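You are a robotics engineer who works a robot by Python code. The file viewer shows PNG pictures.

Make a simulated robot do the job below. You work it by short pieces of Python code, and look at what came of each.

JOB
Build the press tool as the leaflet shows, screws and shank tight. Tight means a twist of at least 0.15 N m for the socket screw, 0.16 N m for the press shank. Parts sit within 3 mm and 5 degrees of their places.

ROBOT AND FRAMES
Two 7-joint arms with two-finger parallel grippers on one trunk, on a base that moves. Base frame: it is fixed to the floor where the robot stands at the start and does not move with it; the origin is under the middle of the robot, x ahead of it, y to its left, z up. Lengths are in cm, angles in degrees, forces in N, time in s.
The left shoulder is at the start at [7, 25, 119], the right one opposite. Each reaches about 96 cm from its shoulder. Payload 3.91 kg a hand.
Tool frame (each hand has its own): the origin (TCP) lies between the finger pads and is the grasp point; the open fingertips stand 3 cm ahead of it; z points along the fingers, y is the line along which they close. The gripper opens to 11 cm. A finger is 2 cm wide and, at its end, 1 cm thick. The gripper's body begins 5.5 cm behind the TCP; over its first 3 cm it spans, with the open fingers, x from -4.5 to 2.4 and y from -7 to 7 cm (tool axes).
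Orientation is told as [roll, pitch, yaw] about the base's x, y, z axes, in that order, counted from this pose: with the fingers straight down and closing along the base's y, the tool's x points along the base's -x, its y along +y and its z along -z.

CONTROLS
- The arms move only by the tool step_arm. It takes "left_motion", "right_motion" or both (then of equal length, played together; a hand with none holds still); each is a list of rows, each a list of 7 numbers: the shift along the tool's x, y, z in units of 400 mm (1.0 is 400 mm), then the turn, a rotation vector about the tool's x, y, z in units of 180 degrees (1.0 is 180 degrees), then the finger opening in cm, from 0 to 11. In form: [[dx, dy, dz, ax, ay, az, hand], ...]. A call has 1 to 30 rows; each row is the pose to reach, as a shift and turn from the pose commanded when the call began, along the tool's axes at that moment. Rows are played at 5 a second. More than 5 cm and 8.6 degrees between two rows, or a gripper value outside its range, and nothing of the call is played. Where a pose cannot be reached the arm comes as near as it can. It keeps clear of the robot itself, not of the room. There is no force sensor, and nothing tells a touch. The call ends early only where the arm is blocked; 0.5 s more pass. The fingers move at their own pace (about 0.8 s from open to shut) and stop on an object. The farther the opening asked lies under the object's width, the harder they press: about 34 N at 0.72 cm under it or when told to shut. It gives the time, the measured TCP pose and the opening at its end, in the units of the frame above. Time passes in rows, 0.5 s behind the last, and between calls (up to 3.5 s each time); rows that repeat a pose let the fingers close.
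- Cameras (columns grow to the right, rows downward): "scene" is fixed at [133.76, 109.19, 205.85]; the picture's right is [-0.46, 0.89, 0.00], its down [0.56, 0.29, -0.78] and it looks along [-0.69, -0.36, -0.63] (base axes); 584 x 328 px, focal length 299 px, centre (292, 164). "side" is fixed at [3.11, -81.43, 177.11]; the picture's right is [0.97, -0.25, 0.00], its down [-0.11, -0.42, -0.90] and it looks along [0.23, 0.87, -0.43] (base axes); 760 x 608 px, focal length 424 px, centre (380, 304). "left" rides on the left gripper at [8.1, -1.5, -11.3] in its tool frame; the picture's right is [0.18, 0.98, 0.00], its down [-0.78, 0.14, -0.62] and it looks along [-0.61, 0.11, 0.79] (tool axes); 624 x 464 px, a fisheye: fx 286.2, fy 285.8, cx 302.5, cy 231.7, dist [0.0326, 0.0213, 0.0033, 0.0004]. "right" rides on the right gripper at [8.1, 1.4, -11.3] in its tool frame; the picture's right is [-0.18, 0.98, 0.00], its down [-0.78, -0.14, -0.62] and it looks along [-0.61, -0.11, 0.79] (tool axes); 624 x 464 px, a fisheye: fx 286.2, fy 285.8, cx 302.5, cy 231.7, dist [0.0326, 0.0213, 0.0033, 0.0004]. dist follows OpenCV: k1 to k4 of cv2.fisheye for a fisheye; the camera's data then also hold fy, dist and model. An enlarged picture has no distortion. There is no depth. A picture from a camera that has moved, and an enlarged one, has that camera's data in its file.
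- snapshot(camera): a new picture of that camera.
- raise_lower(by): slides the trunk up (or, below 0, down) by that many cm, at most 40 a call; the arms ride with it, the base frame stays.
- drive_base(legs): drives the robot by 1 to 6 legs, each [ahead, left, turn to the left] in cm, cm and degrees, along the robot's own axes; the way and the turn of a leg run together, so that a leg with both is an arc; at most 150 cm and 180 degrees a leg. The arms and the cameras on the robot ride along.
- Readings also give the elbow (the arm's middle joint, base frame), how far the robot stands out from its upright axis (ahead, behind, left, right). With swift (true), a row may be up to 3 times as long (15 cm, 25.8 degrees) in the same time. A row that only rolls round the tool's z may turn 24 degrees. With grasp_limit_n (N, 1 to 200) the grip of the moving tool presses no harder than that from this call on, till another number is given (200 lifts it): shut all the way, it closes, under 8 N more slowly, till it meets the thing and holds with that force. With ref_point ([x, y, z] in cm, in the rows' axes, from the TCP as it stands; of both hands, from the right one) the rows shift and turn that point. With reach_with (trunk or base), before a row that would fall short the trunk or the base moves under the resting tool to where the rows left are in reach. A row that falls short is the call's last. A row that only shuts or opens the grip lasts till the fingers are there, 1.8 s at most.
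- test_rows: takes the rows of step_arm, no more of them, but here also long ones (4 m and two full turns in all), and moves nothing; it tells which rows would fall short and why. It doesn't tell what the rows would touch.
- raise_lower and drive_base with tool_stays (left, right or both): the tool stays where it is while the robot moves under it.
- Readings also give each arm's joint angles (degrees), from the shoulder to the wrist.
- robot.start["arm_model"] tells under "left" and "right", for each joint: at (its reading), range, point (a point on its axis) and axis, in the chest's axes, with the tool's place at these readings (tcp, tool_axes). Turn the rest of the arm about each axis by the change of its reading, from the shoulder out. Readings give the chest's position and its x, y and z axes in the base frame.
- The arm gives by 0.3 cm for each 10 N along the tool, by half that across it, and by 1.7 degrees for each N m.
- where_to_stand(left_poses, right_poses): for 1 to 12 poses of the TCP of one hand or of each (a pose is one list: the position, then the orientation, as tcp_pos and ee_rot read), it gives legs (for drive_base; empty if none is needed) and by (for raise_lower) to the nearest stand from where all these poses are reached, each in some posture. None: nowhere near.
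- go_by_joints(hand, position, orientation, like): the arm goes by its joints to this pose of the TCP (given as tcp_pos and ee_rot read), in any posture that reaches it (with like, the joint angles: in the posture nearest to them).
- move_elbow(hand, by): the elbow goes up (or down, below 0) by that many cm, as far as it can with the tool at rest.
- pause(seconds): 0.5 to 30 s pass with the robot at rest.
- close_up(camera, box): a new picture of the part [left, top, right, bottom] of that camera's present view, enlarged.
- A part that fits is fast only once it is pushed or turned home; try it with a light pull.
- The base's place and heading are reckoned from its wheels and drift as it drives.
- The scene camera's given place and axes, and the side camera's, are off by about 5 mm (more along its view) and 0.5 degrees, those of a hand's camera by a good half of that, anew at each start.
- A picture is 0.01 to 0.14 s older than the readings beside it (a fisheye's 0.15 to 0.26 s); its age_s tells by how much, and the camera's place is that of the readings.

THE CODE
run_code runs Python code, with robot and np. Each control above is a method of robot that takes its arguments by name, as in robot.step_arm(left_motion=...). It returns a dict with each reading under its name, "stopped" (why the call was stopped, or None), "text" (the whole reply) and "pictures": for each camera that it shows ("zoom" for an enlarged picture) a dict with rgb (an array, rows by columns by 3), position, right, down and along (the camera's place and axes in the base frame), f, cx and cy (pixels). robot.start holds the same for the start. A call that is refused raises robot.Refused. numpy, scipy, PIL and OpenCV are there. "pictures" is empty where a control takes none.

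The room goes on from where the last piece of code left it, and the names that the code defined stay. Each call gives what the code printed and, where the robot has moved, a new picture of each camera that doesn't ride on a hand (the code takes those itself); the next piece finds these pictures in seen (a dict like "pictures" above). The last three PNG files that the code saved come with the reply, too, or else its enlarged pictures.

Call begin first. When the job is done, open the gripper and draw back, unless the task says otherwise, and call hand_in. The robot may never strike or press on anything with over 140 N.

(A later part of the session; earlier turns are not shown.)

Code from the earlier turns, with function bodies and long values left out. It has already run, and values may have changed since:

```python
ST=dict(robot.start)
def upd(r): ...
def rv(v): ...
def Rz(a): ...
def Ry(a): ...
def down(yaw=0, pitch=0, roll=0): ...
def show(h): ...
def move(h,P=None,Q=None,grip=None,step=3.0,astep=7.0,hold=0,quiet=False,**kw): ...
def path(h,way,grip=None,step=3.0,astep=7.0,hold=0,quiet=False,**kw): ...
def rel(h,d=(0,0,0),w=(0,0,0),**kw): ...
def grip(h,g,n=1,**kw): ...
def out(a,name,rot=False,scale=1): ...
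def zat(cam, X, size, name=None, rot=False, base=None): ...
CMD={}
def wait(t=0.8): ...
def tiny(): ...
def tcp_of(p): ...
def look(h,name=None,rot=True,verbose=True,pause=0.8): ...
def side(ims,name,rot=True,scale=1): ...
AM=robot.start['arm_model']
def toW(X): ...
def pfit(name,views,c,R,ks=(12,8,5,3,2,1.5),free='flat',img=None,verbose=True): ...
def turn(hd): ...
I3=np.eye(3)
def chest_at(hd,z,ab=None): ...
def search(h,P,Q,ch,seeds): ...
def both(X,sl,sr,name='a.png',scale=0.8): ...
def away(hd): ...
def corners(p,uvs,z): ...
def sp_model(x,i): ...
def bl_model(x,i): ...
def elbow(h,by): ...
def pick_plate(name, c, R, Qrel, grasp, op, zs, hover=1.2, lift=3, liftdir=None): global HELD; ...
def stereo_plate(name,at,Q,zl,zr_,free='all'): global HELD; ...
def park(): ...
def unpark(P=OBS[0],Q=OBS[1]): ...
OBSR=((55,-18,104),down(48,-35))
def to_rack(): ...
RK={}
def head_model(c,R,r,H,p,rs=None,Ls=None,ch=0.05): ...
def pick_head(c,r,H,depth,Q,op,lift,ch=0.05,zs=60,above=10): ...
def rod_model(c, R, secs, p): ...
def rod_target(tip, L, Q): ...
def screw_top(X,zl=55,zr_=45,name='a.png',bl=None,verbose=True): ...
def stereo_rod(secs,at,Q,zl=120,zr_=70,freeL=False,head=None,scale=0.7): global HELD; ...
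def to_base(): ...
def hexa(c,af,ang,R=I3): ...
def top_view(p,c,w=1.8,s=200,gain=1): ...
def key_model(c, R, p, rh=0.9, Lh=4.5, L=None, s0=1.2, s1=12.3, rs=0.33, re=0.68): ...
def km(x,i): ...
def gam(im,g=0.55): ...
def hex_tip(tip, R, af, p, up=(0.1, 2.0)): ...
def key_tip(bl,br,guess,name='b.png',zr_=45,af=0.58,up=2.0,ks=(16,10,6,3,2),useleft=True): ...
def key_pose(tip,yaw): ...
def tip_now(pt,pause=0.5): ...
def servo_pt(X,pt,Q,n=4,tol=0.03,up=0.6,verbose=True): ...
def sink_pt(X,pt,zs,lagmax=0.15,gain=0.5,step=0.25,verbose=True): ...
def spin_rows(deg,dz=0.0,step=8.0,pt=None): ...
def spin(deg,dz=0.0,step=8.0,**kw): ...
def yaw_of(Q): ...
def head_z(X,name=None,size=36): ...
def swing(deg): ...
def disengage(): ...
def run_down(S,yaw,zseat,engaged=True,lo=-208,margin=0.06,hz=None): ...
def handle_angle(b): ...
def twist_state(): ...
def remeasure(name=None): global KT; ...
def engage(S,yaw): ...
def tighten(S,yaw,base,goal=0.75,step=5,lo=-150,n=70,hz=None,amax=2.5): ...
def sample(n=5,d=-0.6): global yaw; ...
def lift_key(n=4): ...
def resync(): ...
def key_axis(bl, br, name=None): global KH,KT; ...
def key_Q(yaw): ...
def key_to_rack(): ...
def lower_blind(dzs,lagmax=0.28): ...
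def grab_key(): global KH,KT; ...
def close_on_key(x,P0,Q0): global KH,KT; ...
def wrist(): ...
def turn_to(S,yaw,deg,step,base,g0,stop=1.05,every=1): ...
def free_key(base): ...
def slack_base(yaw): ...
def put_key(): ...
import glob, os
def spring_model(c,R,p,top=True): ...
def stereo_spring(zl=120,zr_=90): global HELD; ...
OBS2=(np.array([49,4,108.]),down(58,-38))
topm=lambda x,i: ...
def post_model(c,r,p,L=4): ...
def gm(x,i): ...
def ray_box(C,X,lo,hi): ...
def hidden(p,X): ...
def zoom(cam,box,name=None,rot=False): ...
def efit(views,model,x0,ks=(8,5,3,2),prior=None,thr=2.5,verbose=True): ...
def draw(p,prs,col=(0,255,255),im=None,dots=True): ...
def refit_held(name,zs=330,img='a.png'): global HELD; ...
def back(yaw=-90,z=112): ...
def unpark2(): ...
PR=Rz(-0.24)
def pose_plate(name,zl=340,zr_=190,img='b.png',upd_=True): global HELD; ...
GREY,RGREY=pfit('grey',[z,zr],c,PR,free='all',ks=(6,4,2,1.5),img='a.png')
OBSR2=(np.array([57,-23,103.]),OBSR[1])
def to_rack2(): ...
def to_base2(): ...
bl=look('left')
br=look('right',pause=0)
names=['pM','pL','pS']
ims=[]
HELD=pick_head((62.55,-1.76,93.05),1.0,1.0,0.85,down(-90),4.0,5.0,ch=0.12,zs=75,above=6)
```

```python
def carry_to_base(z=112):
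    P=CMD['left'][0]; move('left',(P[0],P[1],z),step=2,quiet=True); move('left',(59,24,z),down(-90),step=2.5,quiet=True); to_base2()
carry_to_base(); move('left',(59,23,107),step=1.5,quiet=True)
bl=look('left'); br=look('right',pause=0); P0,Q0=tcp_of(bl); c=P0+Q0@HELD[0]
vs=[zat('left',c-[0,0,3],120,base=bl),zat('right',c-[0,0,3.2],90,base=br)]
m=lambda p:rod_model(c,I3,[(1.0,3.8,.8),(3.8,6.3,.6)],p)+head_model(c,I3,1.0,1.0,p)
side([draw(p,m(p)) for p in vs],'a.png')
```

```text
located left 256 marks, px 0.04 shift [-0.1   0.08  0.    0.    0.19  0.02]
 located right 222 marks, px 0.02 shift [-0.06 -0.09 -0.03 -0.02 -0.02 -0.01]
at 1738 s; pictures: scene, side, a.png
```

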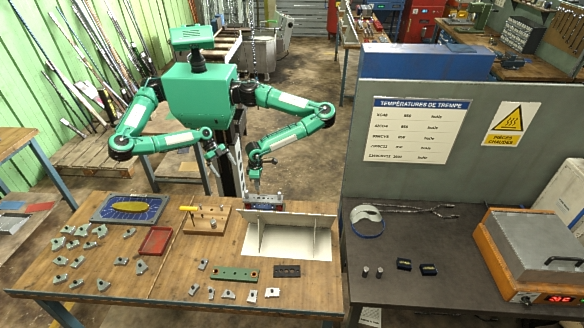

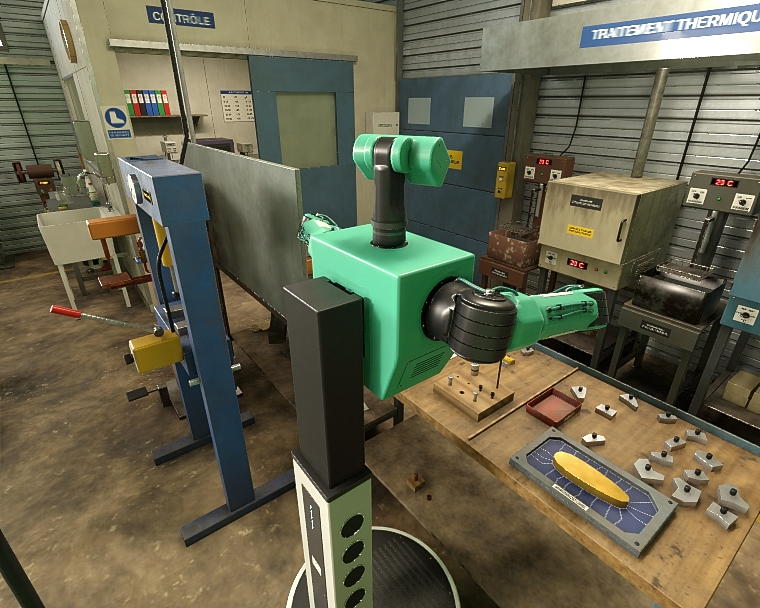

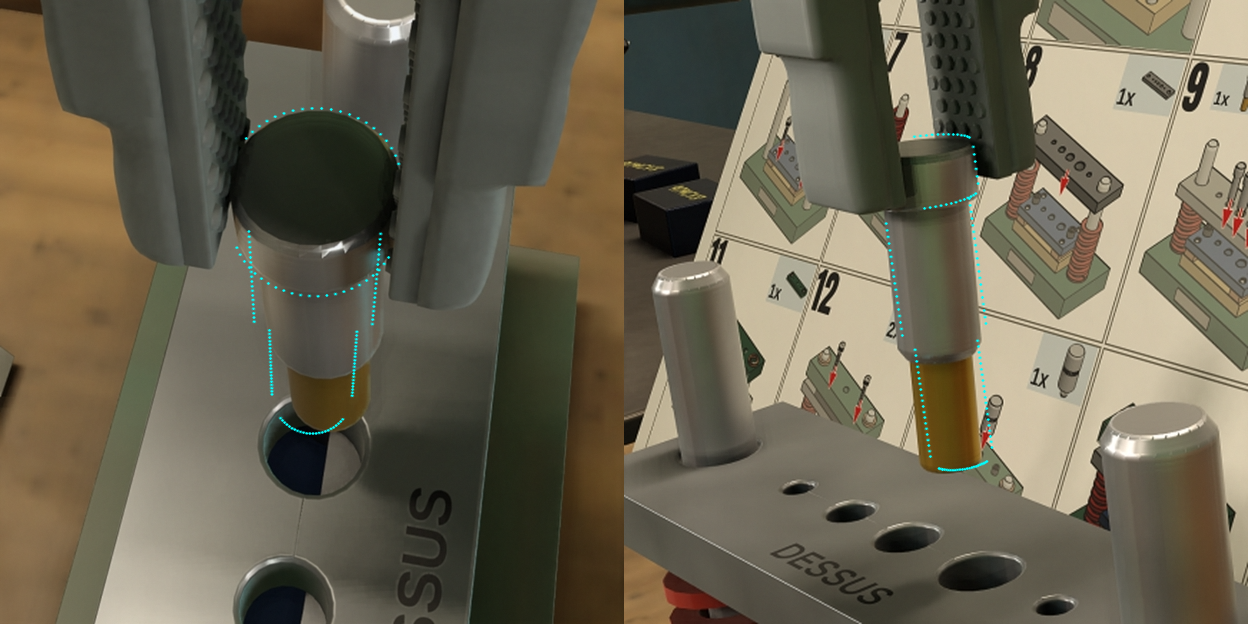

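```python
src='''
def punch_model(c,R,p,d):
    rh,rs,rt,L1,L=d; return rod_model(c,R,[(1.0+(0.9 if p['cam']=='left' else 0.3),L1-0.15,rs),(L1+(0.7 if p['cam']=='left' else 0.2),L,rt)],p)+head_model(c,R,rh,1.0,p,ch=0.12)[:2]
def fit_punch(d,dims=False,img='b.png',ks=(22,14,9,6,3,2),model=None,zl=120,zr_=90,verbose=True):
    global HELD
    model=model or punch_model
    bl=look('left',verbose=False,pause=0.5); br=look('right',pause=0,verbose=False); P0,Q0=tcp_of(bl); c=P0+Q0@HELD[0]; R=Q0@HELD[1]; d=np.array(d,float); L=d[-1]
    vs=[zat('left',c-[0,0,L/2],zl,base=bl),zat('right',c-[0,0,L/2],zr_,base=br)]
    get=lambda x:(c+x[:3],rv([x[3],x[4],0])@R)
    mod=lambda x,i:model(*get(x),vs[i],d+(x[5:] if dims else 0))
    x=efit(vs,mod,np.zeros(5+len(d)*dims),ks=ks,prior=[1,1,1,5,5]+[.2]*len(d)*dims,verbose=verbose); c,R=get(x); HELD=(Q0.T@(c-P0),Q0.T@R)
    if dims: d=d+x[5:]; L=d[-1]
    print(' top',c.round(3),'tip',(c-R[:,2]*L).round(3),'lean',R[:2,2].round(4)*57.3,'held',HELD[0].round(3),'dims',d.round(3))
    if img: side([draw(p,mod(x,i)) for i,p in enumerate(vs)],img,scale=0.8)
    return c,R,d
'''
open('lib26.py','w').write(src); exec(compile(src,'lib26.py','exec'))
HELD=(HELD[0],Q0.T@Ry(2))
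c,R,d=fit_punch((1.0,.8,.6,4.1,6.3),dims=True)
```

```text
efit [-0.003 -0.059 -0.028  0.337  0.322 -0.012 -0.005 -0.031  0.004 -0.023] inl 194 / 278 med 0.5
 top [ 58.88   23.023 104.773] tip [58.625 23.06  98.501] lean [ 2.321 -0.332] held [-0.059  0.037  2.178] dims [0.988 0.795 0.569 4.104 6.277]
at 1739 s; pictures: scene, side, b.png
```

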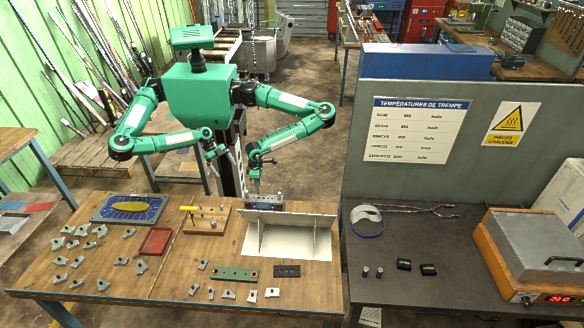

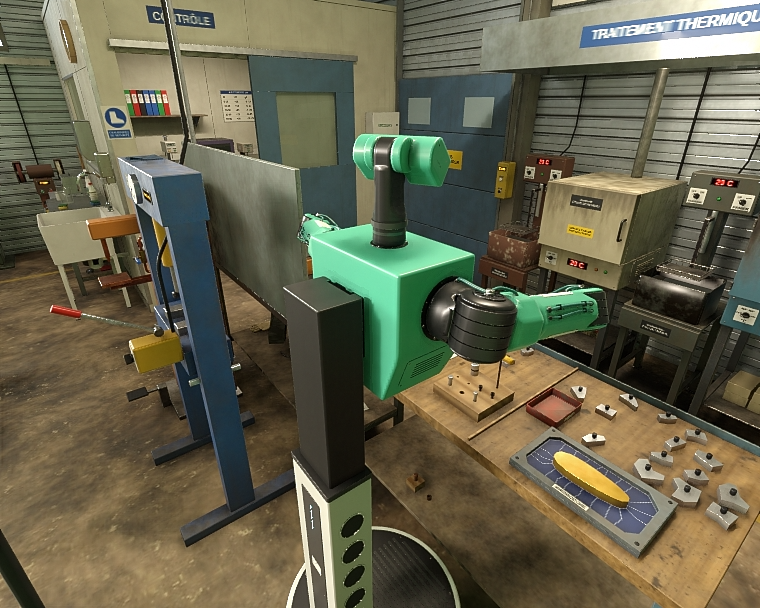

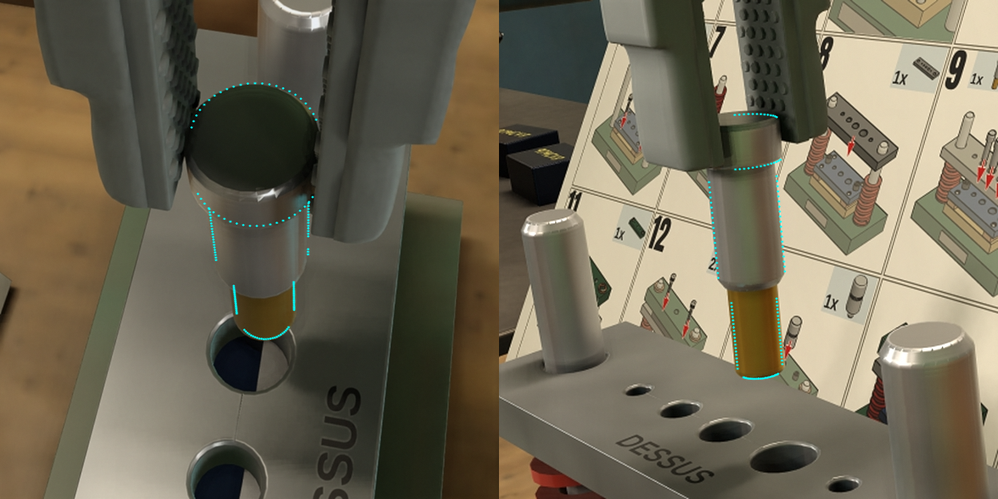

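```python
dL=np.array([1.0,.8,.58,4.1,6.29]); 
def hole(y): return np.array([58.862,25.238,0])+Rz(-0.17)@[0,y,0]
def aim_rod(Hxy,ztip,L,Q=None,verbose=True):
    P,Q=rod_target(np.r_[Hxy[:2],ztip],L,down(-90) if Q is None else Q); pt=HELD[0]-HELD[1][:,2]*L
    servo_pt(np.r_[Hxy[:2],ztip],pt,Q,verbose=verbose); return pt,Q
H=hole(-2.3); print(H); pt,Qr=aim_rod(H,96.7,6.29); c,R,d=fit_punch(dL,ks=(10,6,3,2))
```

```text
[58.855 22.938  0.   ]
  tip err [ 0.228 -0.122 -1.79 ] [-0.33 -2.32  0.13]
  tip err [-0.028  0.011 -0.024] [ 0.   -0.54  0.13]
  tip err [-0.005 -0.055 -0.017] [-0.   -0.53  0.12]
  tip err [-0.    -0.064  0.019] [ 0.01 -0.09  0.11]
  tip err [-0.057  0.02  -0.004] [ 0.03 -0.1   0.13]
 efit [ 0.028  0.016  0.051 -0.264  0.182] inl 205 / 279 med 0.46
 top [ 58.896  22.94  103.021] tip [58.865 22.909 96.731] lean [0.286 0.281] held [-0.044  0.067  2.128] dims [1.   0.8  0.58 4.1  6.29]
at 1746 s; pictures: scene, side, b.png
```

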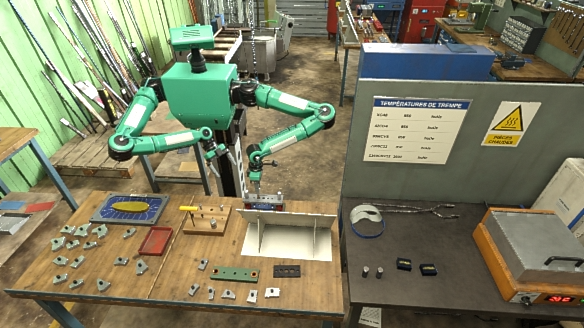

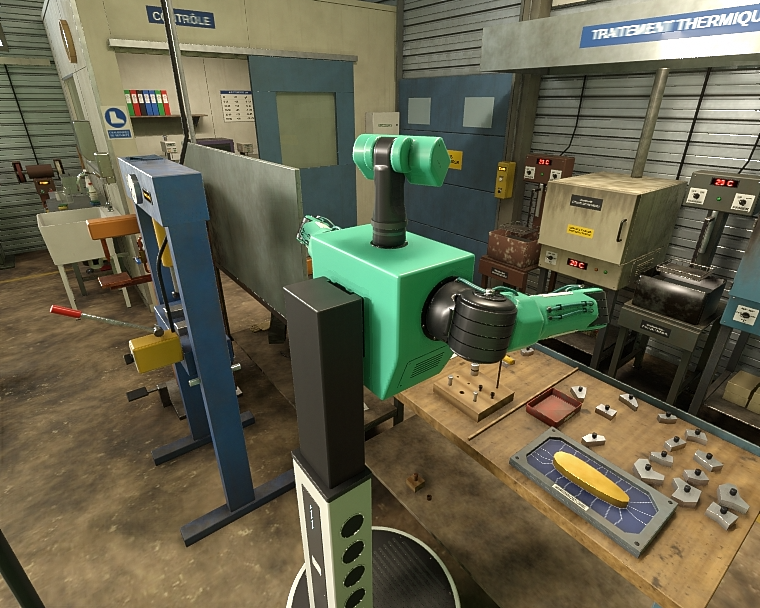

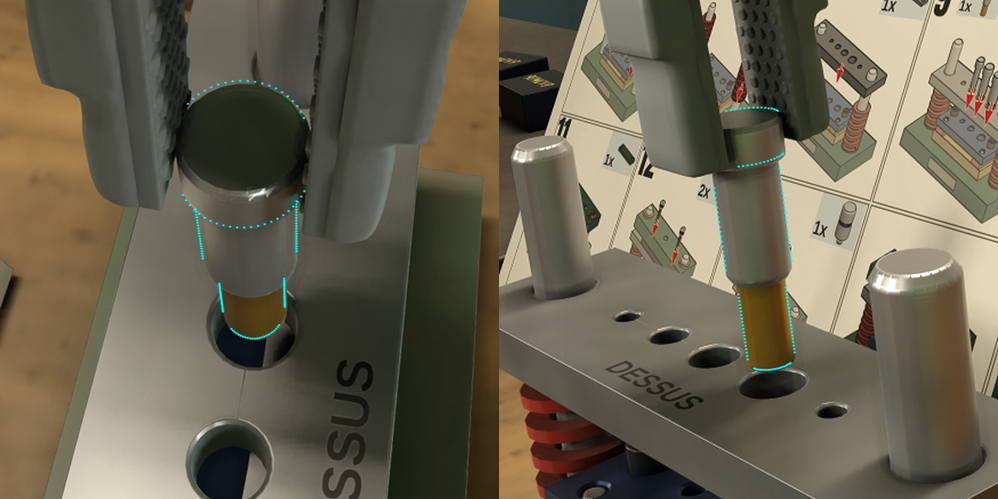

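```python
pt=HELD[0]-HELD[1][:,2]*4.1
t0,lag,b=sink_pt(H,pt,[97.8,96.9,96.45,96.1,95.8,95.2,94.5,94.0,93.7,93.4],lagmax=0.17,step=0.3)
z,zr=both(np.r_[H[:2],95.5],100,110)
```

```text
z 97.80 at 97.82 lag 0.02 xy [ 0.128 -0.027] grip 1.88
  z 96.90 at 96.88 lag -0.02 xy [0.026 0.014] grip 1.88
  z 96.45 at 96.46 lag 0.01 xy [-0.035  0.045] grip 1.88
  z 96.10 at 96.10 lag -0.00 xy [-0.086  0.04 ] grip 1.88
  z 95.80 at 95.79 lag -0.01 xy [ 0.032 -0.029] grip 1.88
  z 95.20 at 95.10 lag -0.10 xy [ 0.024 -0.066] grip 1.88
  z 94.50 at 94.48 lag -0.02 xy [ 0.034 -0.1  ] grip 1.88
  z 94.00 at 94.04 lag 0.04 xy [ 0.01  -0.048] grip 1.88
  z 93.70 at 93.62 lag -0.08 xy [0.019 0.   ] grip 1.88
  z 93.40 at 93.36 lag -0.04 xy [0.013 0.012] grip 1.88
at 1762 s; pictures: scene, side, a.png
```

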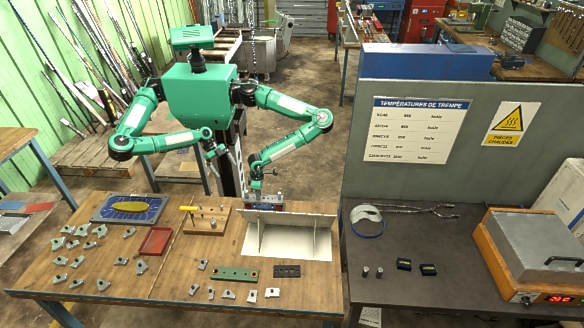

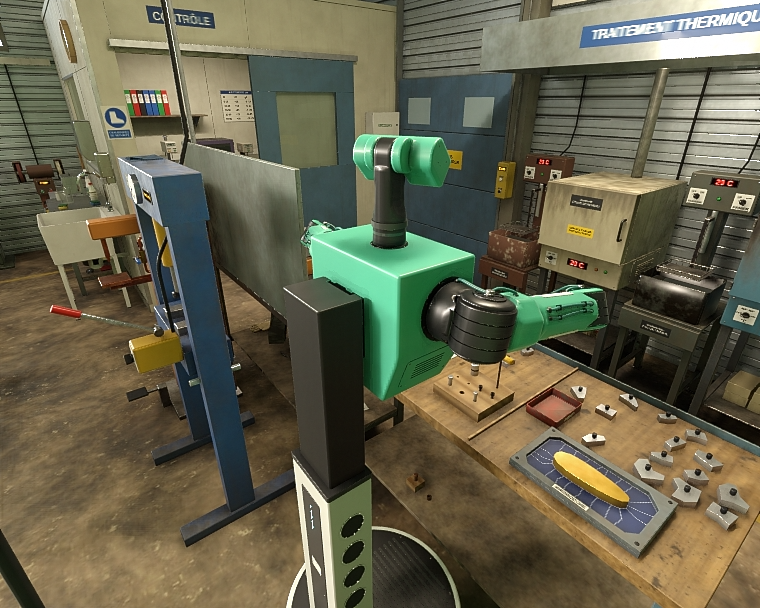

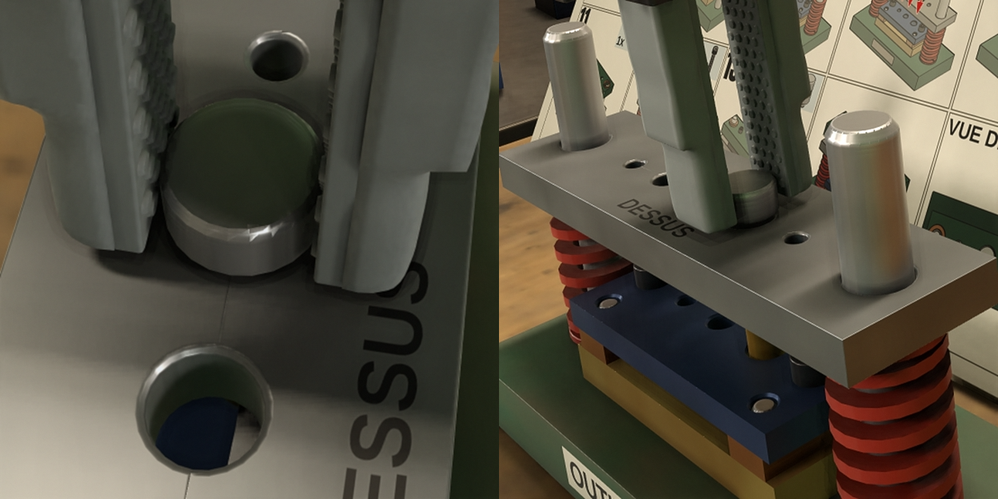

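```python
t0,lag,b=sink_pt(H,pt,[93.15,93.0],lagmax=0.09,step=0.15)
grip('left',3.2,quiet=True); wait(0.5); rel('left',(0,0,3),step=0.7,quiet=True)
def head_check(X,r,name='a.png'):
    bl=look('left',verbose=False,pause=0.5); br=look('right',pause=0,verbose=False)
    vs=[zat('left',X-[0,0,.5],70,base=bl),zat('right',X-[0,0,.5],55,base=br)]
    x=efit(vs,lambda x,i:head_model(x,I3,r,1.0,vs[i],ch=.12),X,ks=(14,10,6,3,2))
    side([draw(p,head_model(x,I3,r,1.0,p,ch=.12)) for p in vs],name,scale=0.6); return x
xL=head_check(np.r_[H[:2],97.22],1.0)
```

```text
z 93.15 at 93.21 lag 0.06 xy [0.013 0.015] grip 1.88
  z 93.00 at 93.20 lag 0.20 xy [0.021 0.012] grip 1.88
 efit [58.884 22.951 97.268] inl 69 / 120 med 0.58
at 1767 s; pictures: scene, side, a.png
```

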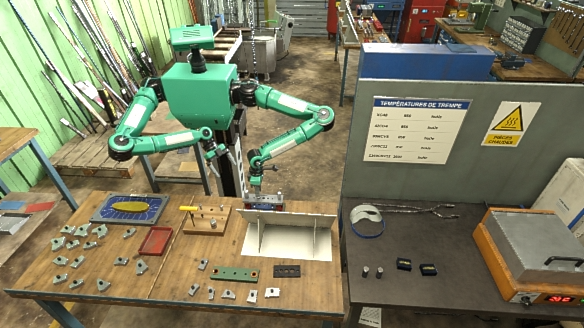

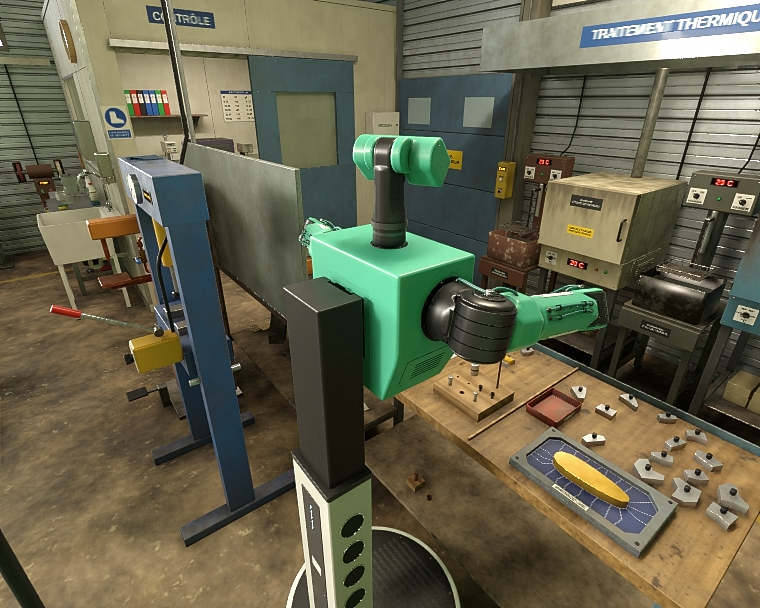

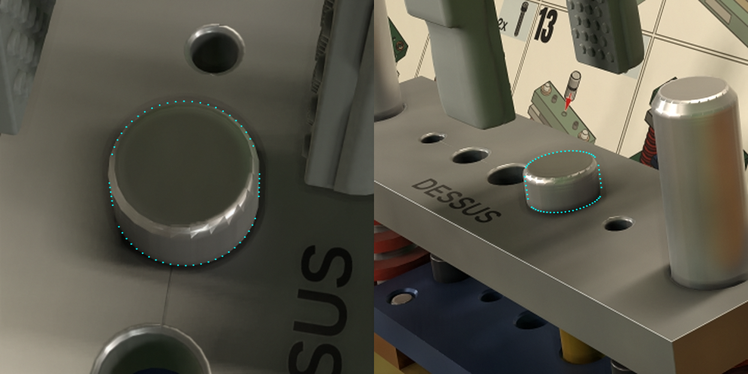

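```python
def go_rack(a,b,yaw=-90):
    P=CMD['left'][0]; move('left',(P[0],P[1],max(P[2],108)),down(-90),step=2,quiet=True); to_rack2(); move('left',(a,b,max(P[2],108)),down(yaw),quiet=True)
go_rack(62.5,3.7)
HELD=pick_head((62.53,3.78,93.05),0.85,1.0,0.85,down(-90),3.7,5.0,ch=0.12,zs=75,above=6)
```

```text
efit [62.547  3.733] inl 42 / 60 med 0.45
 to go [ 0.05 -0.03 -1.9 ]
left P [62.77  3.66 95.11] err [ 0.18 -0.09 -0.04] rerr [ 0.   0.3 -0.1] grip 1.54 J [  67   36 -105  115   60  -74   -4] elb [ 58.  39. 126.] t 1778.9
left P [ 62.65   3.89 100.18] err [0.06 0.14 0.03] rerr [-0.1  0.3 -0.1] grip 1.54 J [  71   38 -103  120   64  -77   -3] elb [ 58.  40. 128.] t 1781.0
at 1782 s; pictures: scene, side, b.png
```

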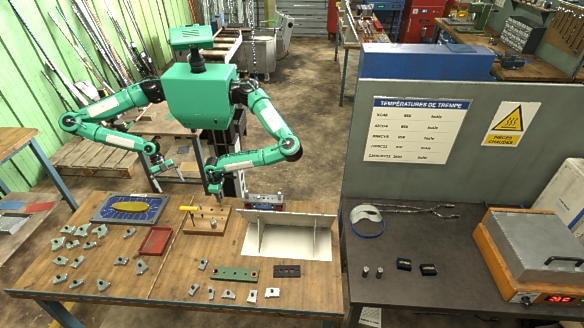

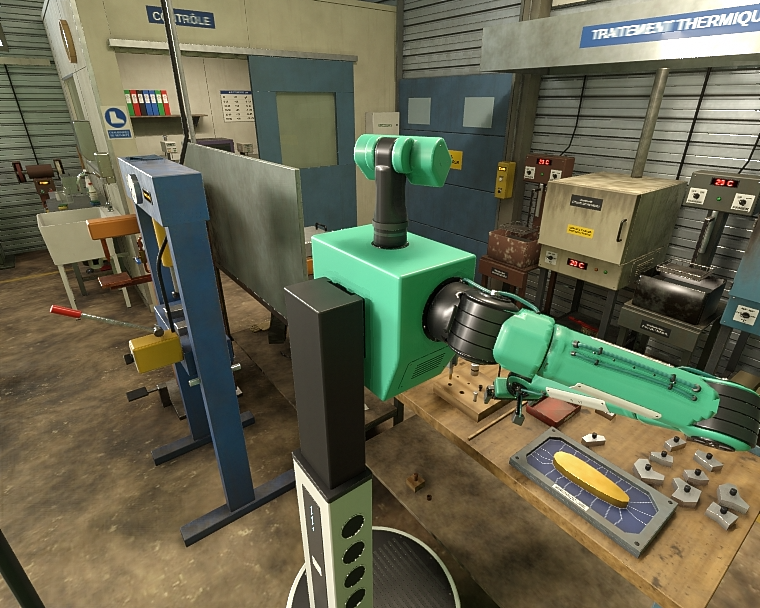

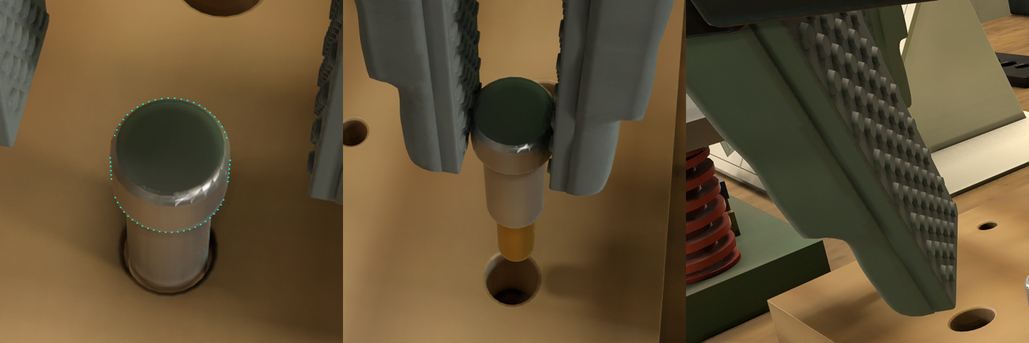

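```python
carry_to_base(); move('left',(59,25.6,107),step=1.5,quiet=True)
dM=np.array([.85,.65,.43,4.1,6.29]); c,R,d=fit_punch(dM,dims=True,img='a.png')
H=hole(0.3); pt,Qr=aim_rod(H,96.7,6.29); c,R,d=fit_punch(dM,ks=(10,6,3,2)); print(H)
```

```text
efit [ 0.016 -0.054  0.165 -0.001  1.41  -0.011 -0.006  0.005  0.003 -0.018] inl 188 / 277 med 0.52
 top [ 58.973  25.667 105.017] tip [58.838 25.672 98.747] lean [ 1.232 -0.052] held [-0.054  0.056  1.985] dims [0.839 0.644 0.435 4.103 6.272]
  tip err [ 0.025 -0.135 -2.026] [-0.05 -1.23  0.02]
  tip err [ 0.012  0.013 -0.029] [-0.07 -0.28  0.02]
 efit [-0.004 -0.001  0.014  0.076  0.017] inl 215 / 275 med 0.53
 top [ 58.877  25.52  103.039] tip [58.844 25.536 96.749] lean [ 0.304 -0.143] held [-0.055  0.052  1.97 ] dims [0.85 0.65 0.43 4.1  6.29]
[58.863 25.538  0.   ]
at 1795 s; pictures: scene, side, a.png, b.png
```

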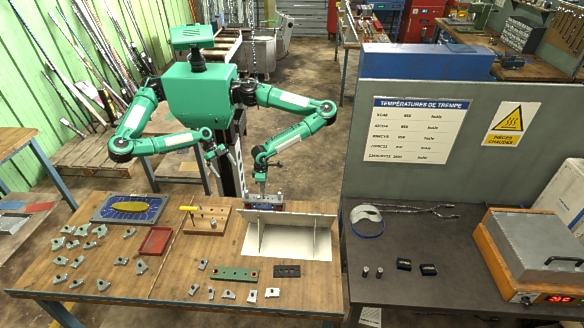

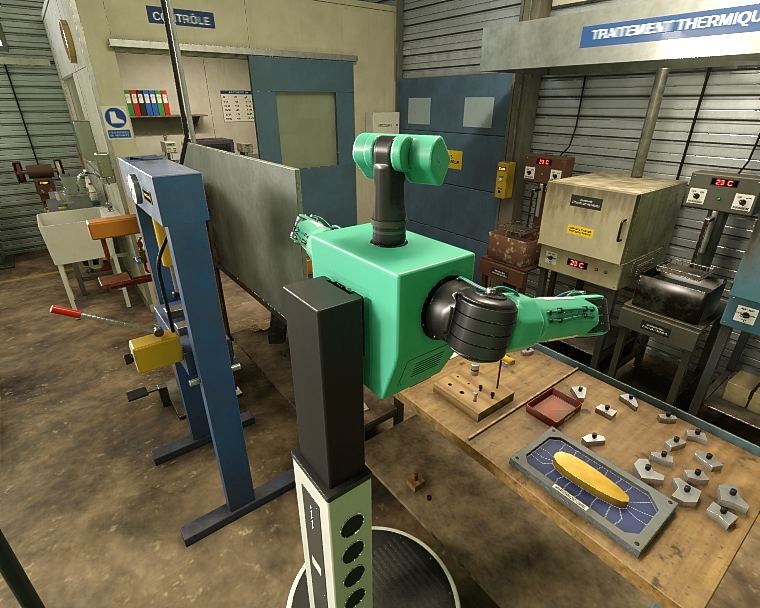

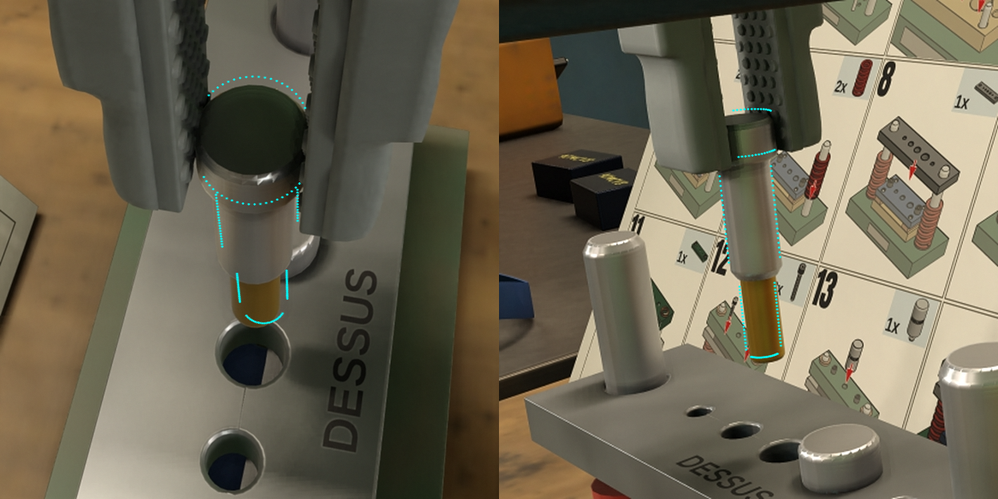

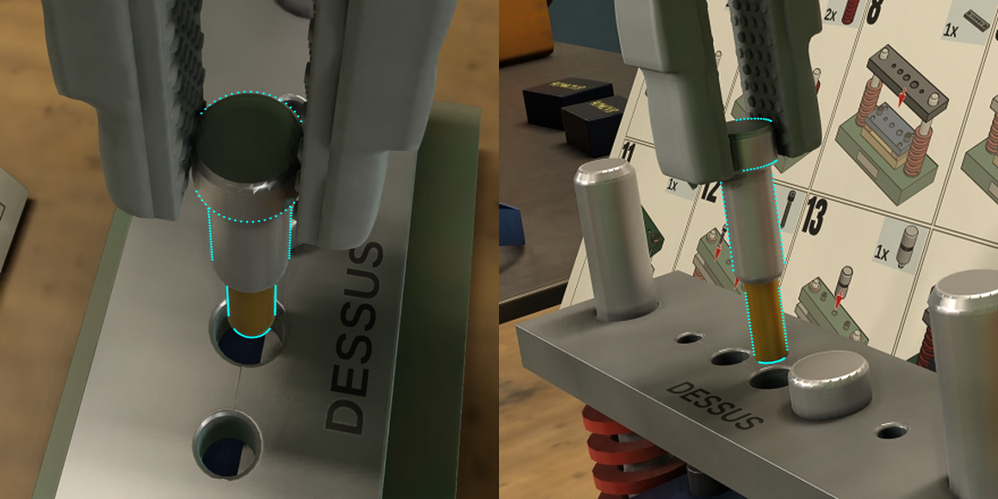

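```python
def put_punch(H,r):
    pt=HELD[0]-HELD[1][:,2]*4.1; zend=max(93.17,96.22+0.12+(3-HELD[0][2])-4.1)
    t0,lag,b=sink_pt(H,pt,[97.8,96.9,96.45,96.1,95.8,95.2,94.5,94.0,93.7,93.45,zend],lagmax=0.17,step=0.3)
    if t0[2]<zend+0.12:
        grip('left',2*r+1.0,quiet=True); wait(0.5); rel('left',(0,0,3),step=0.7,quiet=True); return head_check(np.r_[H[:2],97.22],r)
    both(np.r_[H[:2],95.5],100,110)
xM=put_punch(H,.85)
```

```text
z 97.80 at 97.69 lag -0.11 xy [-0.024  0.064] grip 1.54
  z 96.90 at 96.79 lag -0.11 xy [-0.033 -0.099] grip 1.54
  z 96.45 at 96.36 lag -0.09 xy [-0.001 -0.013] grip 1.54
  z 96.10 at 96.05 lag -0.05 xy [ 0.039 -0.019] grip 1.54
  z 95.80 at 95.75 lag -0.05 xy [0.005 0.001] grip 1.54
  z 95.20 at 95.18 lag -0.02 xy [-0.025  0.013] grip 1.54
  z 94.50 at 94.41 lag -0.09 xy [0.004 0.004] grip 1.54
  z 94.00 at 93.94 lag -0.06 xy [0.026 0.016] grip 1.54
  z 93.70 at 93.72 lag 0.02 xy [0.024 0.016] grip 1.54
  z 93.45 at 93.39 lag -0.06 xy [0.026 0.017] grip 1.54
  z 93.27 at 93.26 lag -0.01 xy [0.019 0.016] grip 1.54
 efit [58.904 25.537 97.271] inl 69 / 120 med 0.51
at 1812 s; pictures: scene, side, a.png
```

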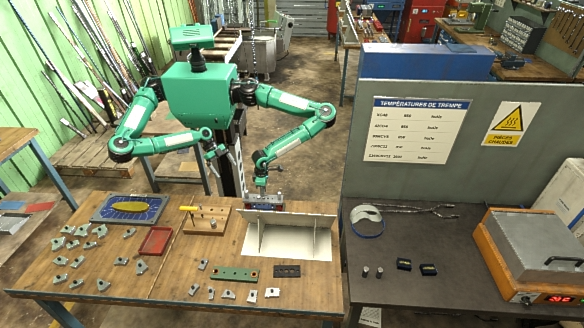

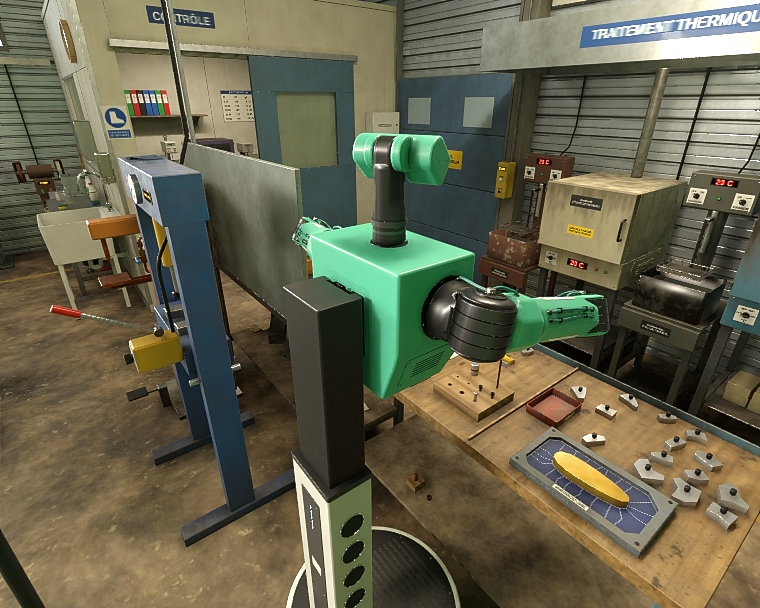

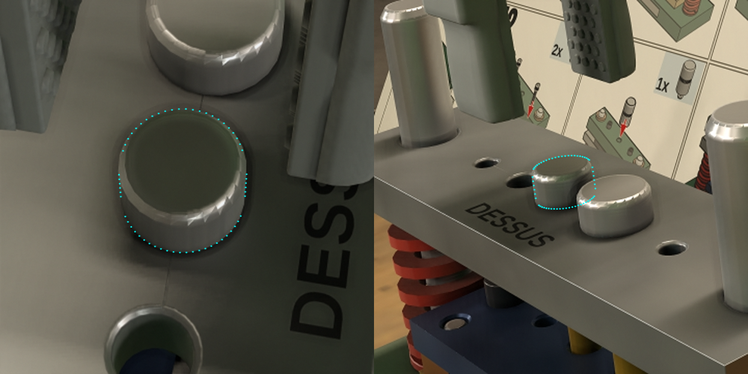

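```python
go_rack(62.5,-7.3)
HELD=pick_head((62.55,-7.26,93.07),0.7,1.0,0.85,down(-90),3.4,5.0,ch=0.12,zs=75,above=6); os.replace('b.png','c.png')
assert 1.1<ST['left_grip_width']<1.5
carry_to_base(); move('left',(59,27.8,107),step=1.5,quiet=True)
dS=np.array([.7,.5,.28,4.1,6.29]); c,R,d=fit_punch(dS,dims=True,img=None)
H=hole(2.5); pt,Qr=aim_rod(H,96.7,6.29); c,R,d=fit_punch(dS,ks=(10,6,3,2),img='a.png'); print(H)
```

```text
efit [62.554 -7.254] inl 35 / 60 med 0.36
 to go [-0.02 -0.02 -1.74]
left P [62.47 -7.26 95.42] err [-0.06  0.02  0.09] rerr [-0.1  0.  -0.2] grip 1.25 J [  67   20 -104  107   62  -77    3] elb [ 62.  28. 124.] t 1824.5
left P [ 62.63  -7.21 100.27] err [ 0.1   0.06 -0.06] rerr [-0.1 -0.1 -0.2] grip 1.25 J [  70   21 -101  112   66  -81    4] elb [ 63.  29. 126.] t 1826.4
 efit [-0.012 -0.037 -0.181  0.118  0.178 -0.015 -0.003  0.012 -0.    -0.04 ] inl 235 / 281 med 0.29
 top [ 58.855  27.926 104.543] tip [58.847 27.939 98.293] lean [ 0.074 -0.12 ] held [-0.037  0.027  2.331] dims [0.685 0.497 0.292 4.1   6.25 ]
  tip err [ 0.026 -0.199 -1.554] [-0.13 -0.08  0.01]
  tip err [ 0.052  0.024 -0.033] [-0.11 -0.07  0.02]
  tip err [-0.096  0.075  0.001] [-0.11 -0.08  0.03]
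  tip err [-0.063  0.009 -0.106] [-0.12 -0.08  0.02]
  tip err [-0.009 -0.024 -0.023] [-0.11 -0.08  0.02]
 efit [-0.009  0.004  0.035  0.055 -0.229] inl 193 / 277 med 0.48
 top [ 58.879  27.758 103.056] tip [58.896 27.776 96.766] lean [-0.149 -0.166] held [-0.033  0.018  2.297] dims [0.7  0.5  0.28 4.1  6.29]
[58.869 27.738  0.   ]
at 1847 s; pictures: scene, side, c.png, a.png
```

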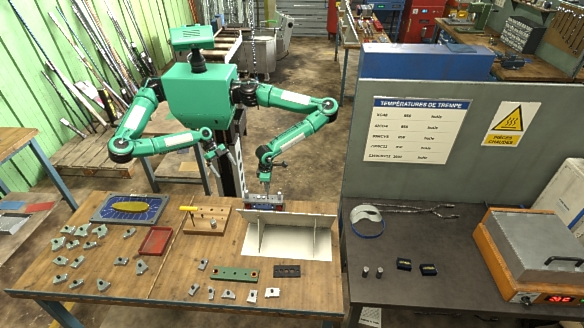

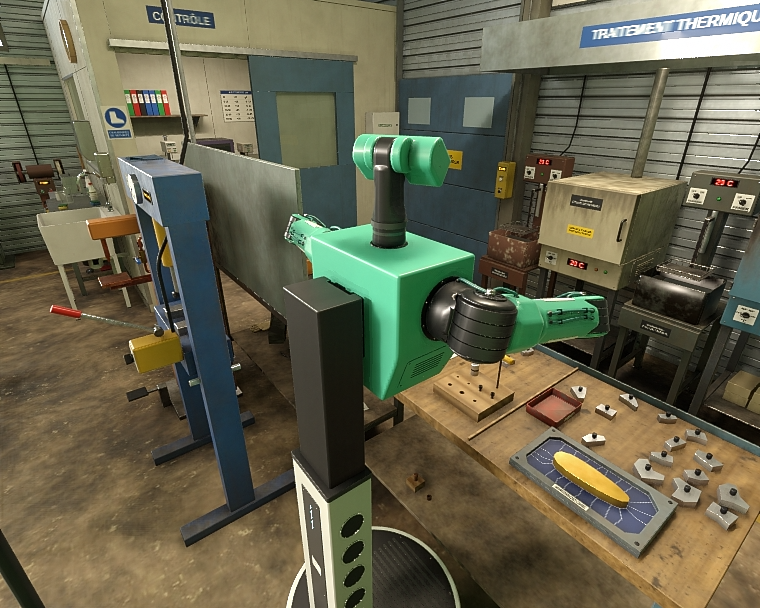

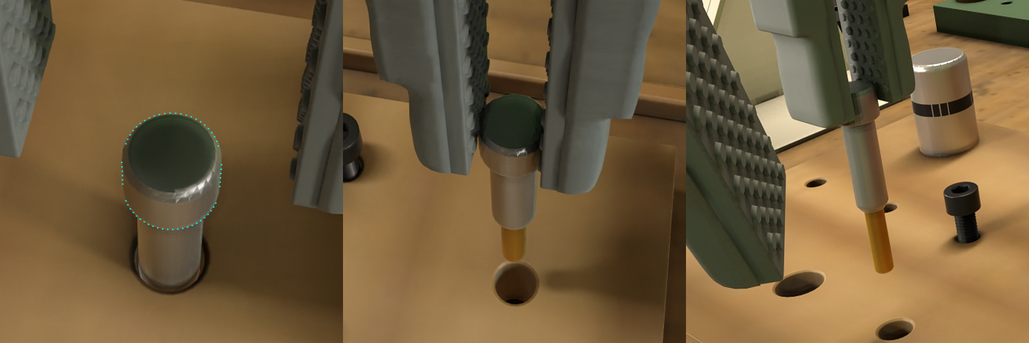

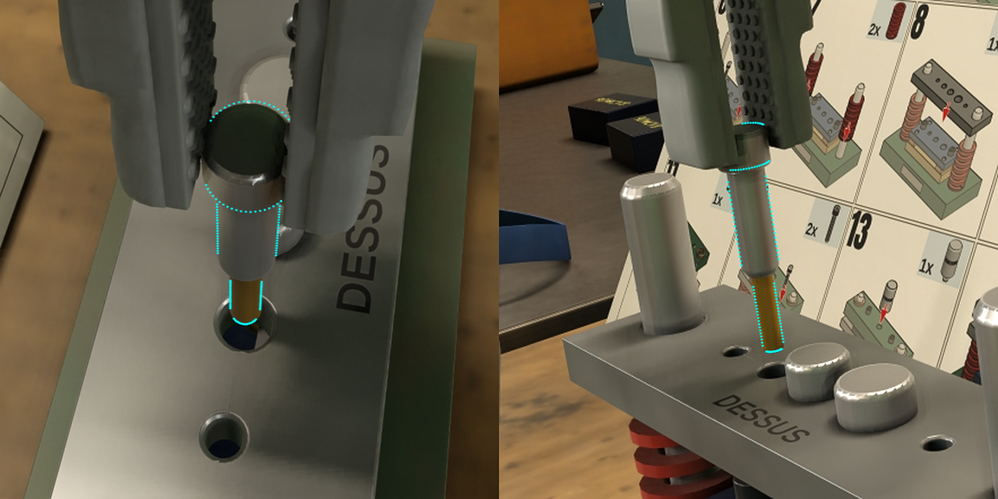

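```python
xS=put_punch(H,.7)
move('left',(59,23,106),down(-90),step=1.5,quiet=True,grip=7.6)
bl=look('left',verbose=False); br=look('right',pause=0,verbose=False); z=zat('left',GREY,300,base=bl); zr=zat('right',GREY-[0,0,2],150,base=br)
GREY,RGREY=pfit('grey',[z,zr],GREY,PR,free='all',ks=(4,2,1.5)); side([z,zr],'b.png')
```

```text
z 97.80 at 97.85 lag 0.05 xy [-0.069 -0.006] grip 1.22
  z 96.90 at 96.85 lag -0.05 xy [ 0.07 -0.  ] grip 1.22
  z 96.45 at 96.35 lag -0.10 xy [ 0.013 -0.015] grip 1.22
  z 96.10 at 95.96 lag -0.14 xy [-0.052  0.024] grip 1.22
  z 95.80 at 95.67 lag -0.13 xy [-0.017  0.013] grip 1.22
  z 95.20 at 95.12 lag -0.08 xy [0.03  0.014] grip 1.22
  z 94.50 at 94.43 lag -0.07 xy [ 0.046 -0.014] grip 1.18
  z 94.00 at 93.99 lag -0.01 xy [ 0.042 -0.015] grip 1.18
  z 93.70 at 93.63 lag -0.07 xy [-0.001 -0.014] grip 1.22
  z 93.45 at 93.41 lag -0.04 xy [ 0.015 -0.025] grip 1.22
  z 93.17 at 93.18 lag 0.01 xy [-0.02 -0.02] grip 1.22
 efit [58.884 27.707 97.269] inl 71 / 120 med 0.54
 efit [ 0.018 -0.    -0.005  0.121  0.643 -0.003] inl 431 / 704 med 0.46
  grey [58.883 25.23  96.22 ] [ 0.12  0.64 -0.24]
at 1866 s; pictures: scene, side, a.png, b.png
```

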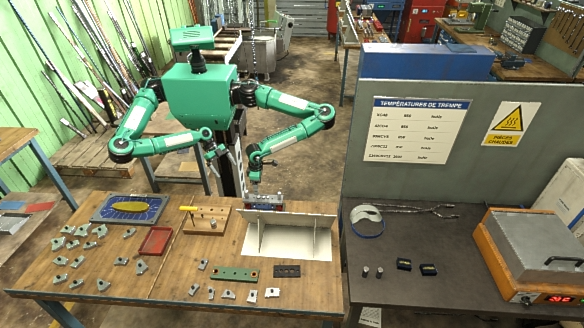

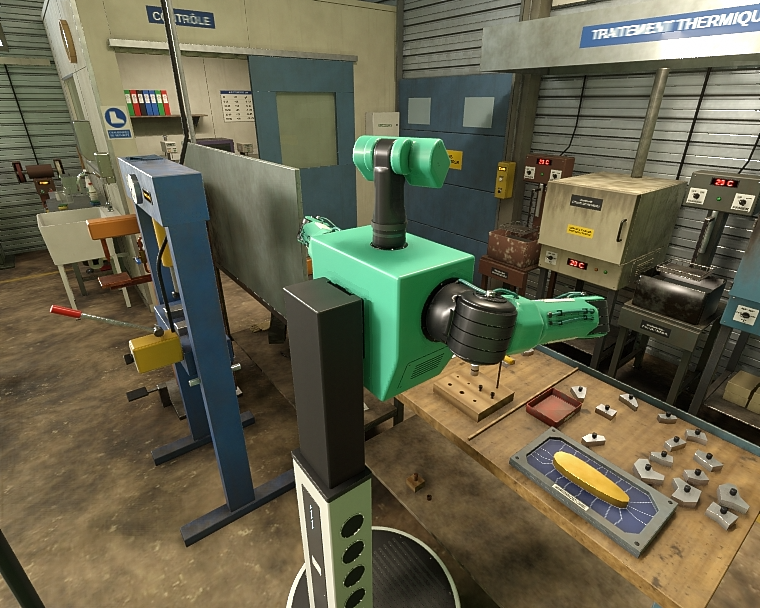

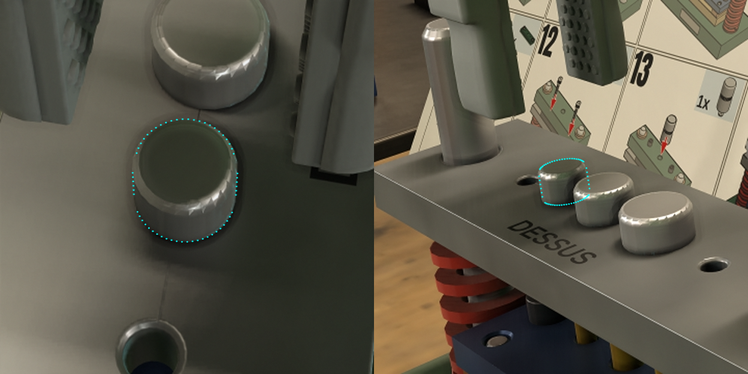

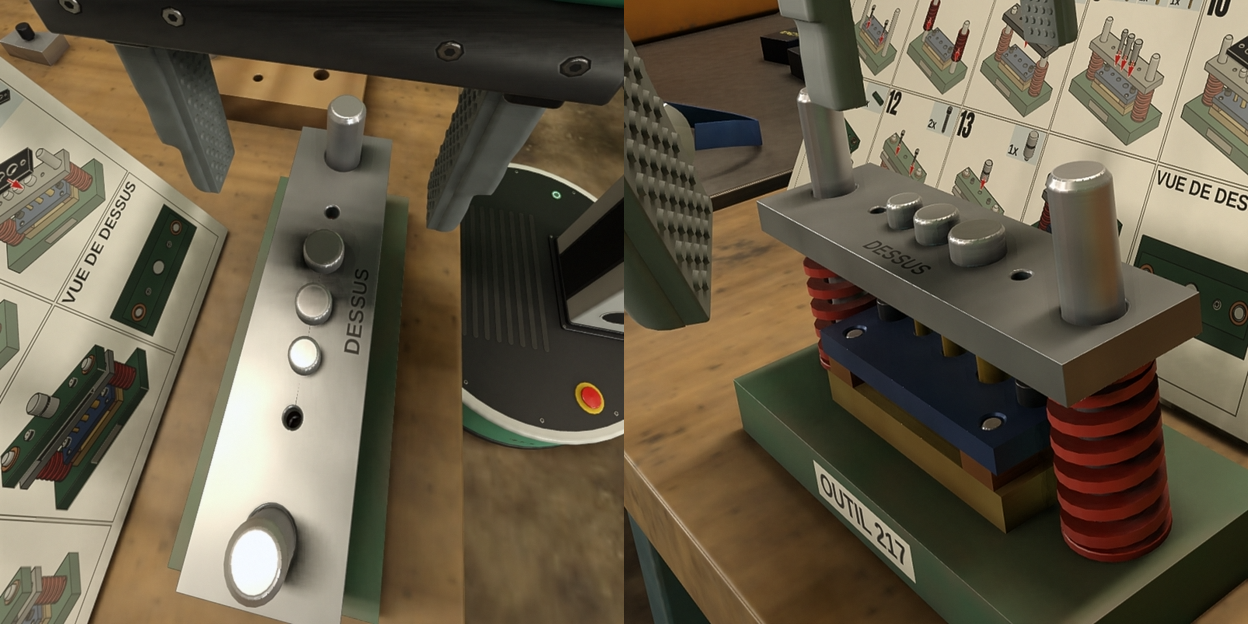

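```python
rel('left',(0,0,5),quiet=True); park()
print({k:v for k,v in ST.items() if 'trunk' in k or 'stands' in k or 'lift' in k}); print(np.round(AM['left']['range']))
print(ST['last']['text'])
import time; t=time.time()
seeds=[(100,60,-150,70,130,-40,100),(90,60,-120,70,100,-50,0)]
for ab,hd in (((20,12),-60),((20,12),-45),((20,20),-60),((20,4),-45),((20,20),-75)):
    for z in (135,142,149):
        r=search('left',(93,40.3,89.2),down(90),chest_at(hd,z,np.array(ab,float)),seeds[:1]); print(ab,hd,z,r)
print(time.time()-t); tiny()
```

```text
right P [ 55.9  -62.04 113.98] err [-0.1  -0.04 -0.02] rerr [-0.2  0.1 -0.1] grip 11.0 J [  93  102 -103  122  -96   82 -130] elb [ 21. -73. 138.] t 1872.3
{'trunk travel left (down, up)': [-83.0, 11.0], 'stands out': [44.0, 29.0, 70.1, 71.5]}
[[ -66.  170.]
 [ -23.  147.]
 [-147.  147.]
 [   2.  144.]
 [-164.  164.]
 [-115.  115.]
 [-172.  172.]]
clock: 1872.3
left_tcp_pos: [45.01, 44.21, 110.92]
left_ee_rot: [-0.2, -0.2, -67.0]
left_grip_width: 7.58
left_joint angles: [80.5, 74.0, -97.9, 135.3, 76.1, -79.9, -27.0]
left_elbow: [15.57, 66.61, 137.02]
right_tcp_pos: [75.58, -35.11, 113.98]
right_ee_rot: [-0.2, 0.0, -7.0]
right_grip_width: 11.0
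right_joint angles: [92.9, 101.9, -102.6, 121.8, -95.9, 82.0, -129.9]
right_elbow: [47.53, -58.61, 138.39]
right joints allow a turn about the tool's z of: [300.0, -40.0]
trunk travel left (down, up): [-83.0, 11.0]
robot x, y, heading: [21.99, 0.45, 22.8]
stands out: [44.0, 29.0, 70.1, 71.5]
chest position: [21.97, 0.58, 139.2]
chest axes: [[0.9229, 0.385, -0.0023], [-0.385, 0.9229, 0.0003], [0.0023, 0.0007, 1.0]]
(20, 12) -60 135 None
(20, 12) -60 142 None
(20, 12) -60 149 (2.8, array([154,  98, 130,  66, 139, -21,  93]), array([ 78.,  40., 142.]))
(20, 12) -45 135 None
(20, 12) -45 142 None
(20, 12) -45 149 None
(20, 20) -60 135 (3.5, array([154,  74, 125,  92, 148, -16, 101]), array([ 81.,  41., 143.]))
(20, 20) -60 142 None
(20, 20) -60 149 None
(20, 4) -45 135 (1.6, array([-33, 102, -36,  79, 135, -29,  96]), array([ 74.,  41., 140.]))
(20, 4) -45 142 None
(20, 4) -45 149 (2.3, array([  57,   74, -138,   59,  155,  -24,   81]), array([ 76.,  37., 141.]))
(20, 20) -75 135 None
(20, 20) -75 142 None
(20, 20) -75 149 (3.9, array([ 148,   97,  114,   69, -154,  -17,   47]), array([ 83.,  33., 143.]))
1.832871437072754
at 1872 s; pictures: scene, side, a.png
```

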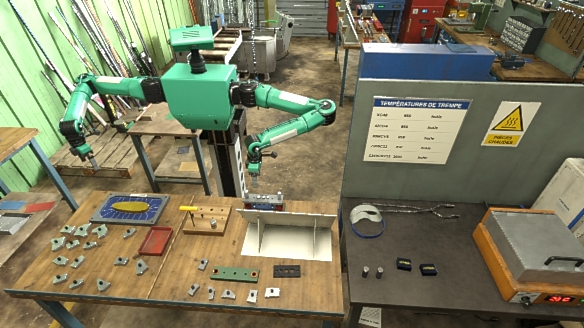

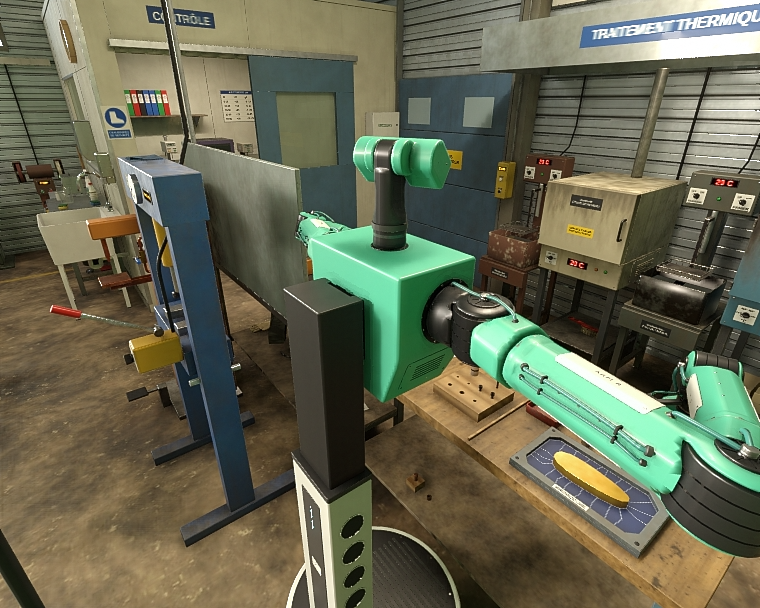

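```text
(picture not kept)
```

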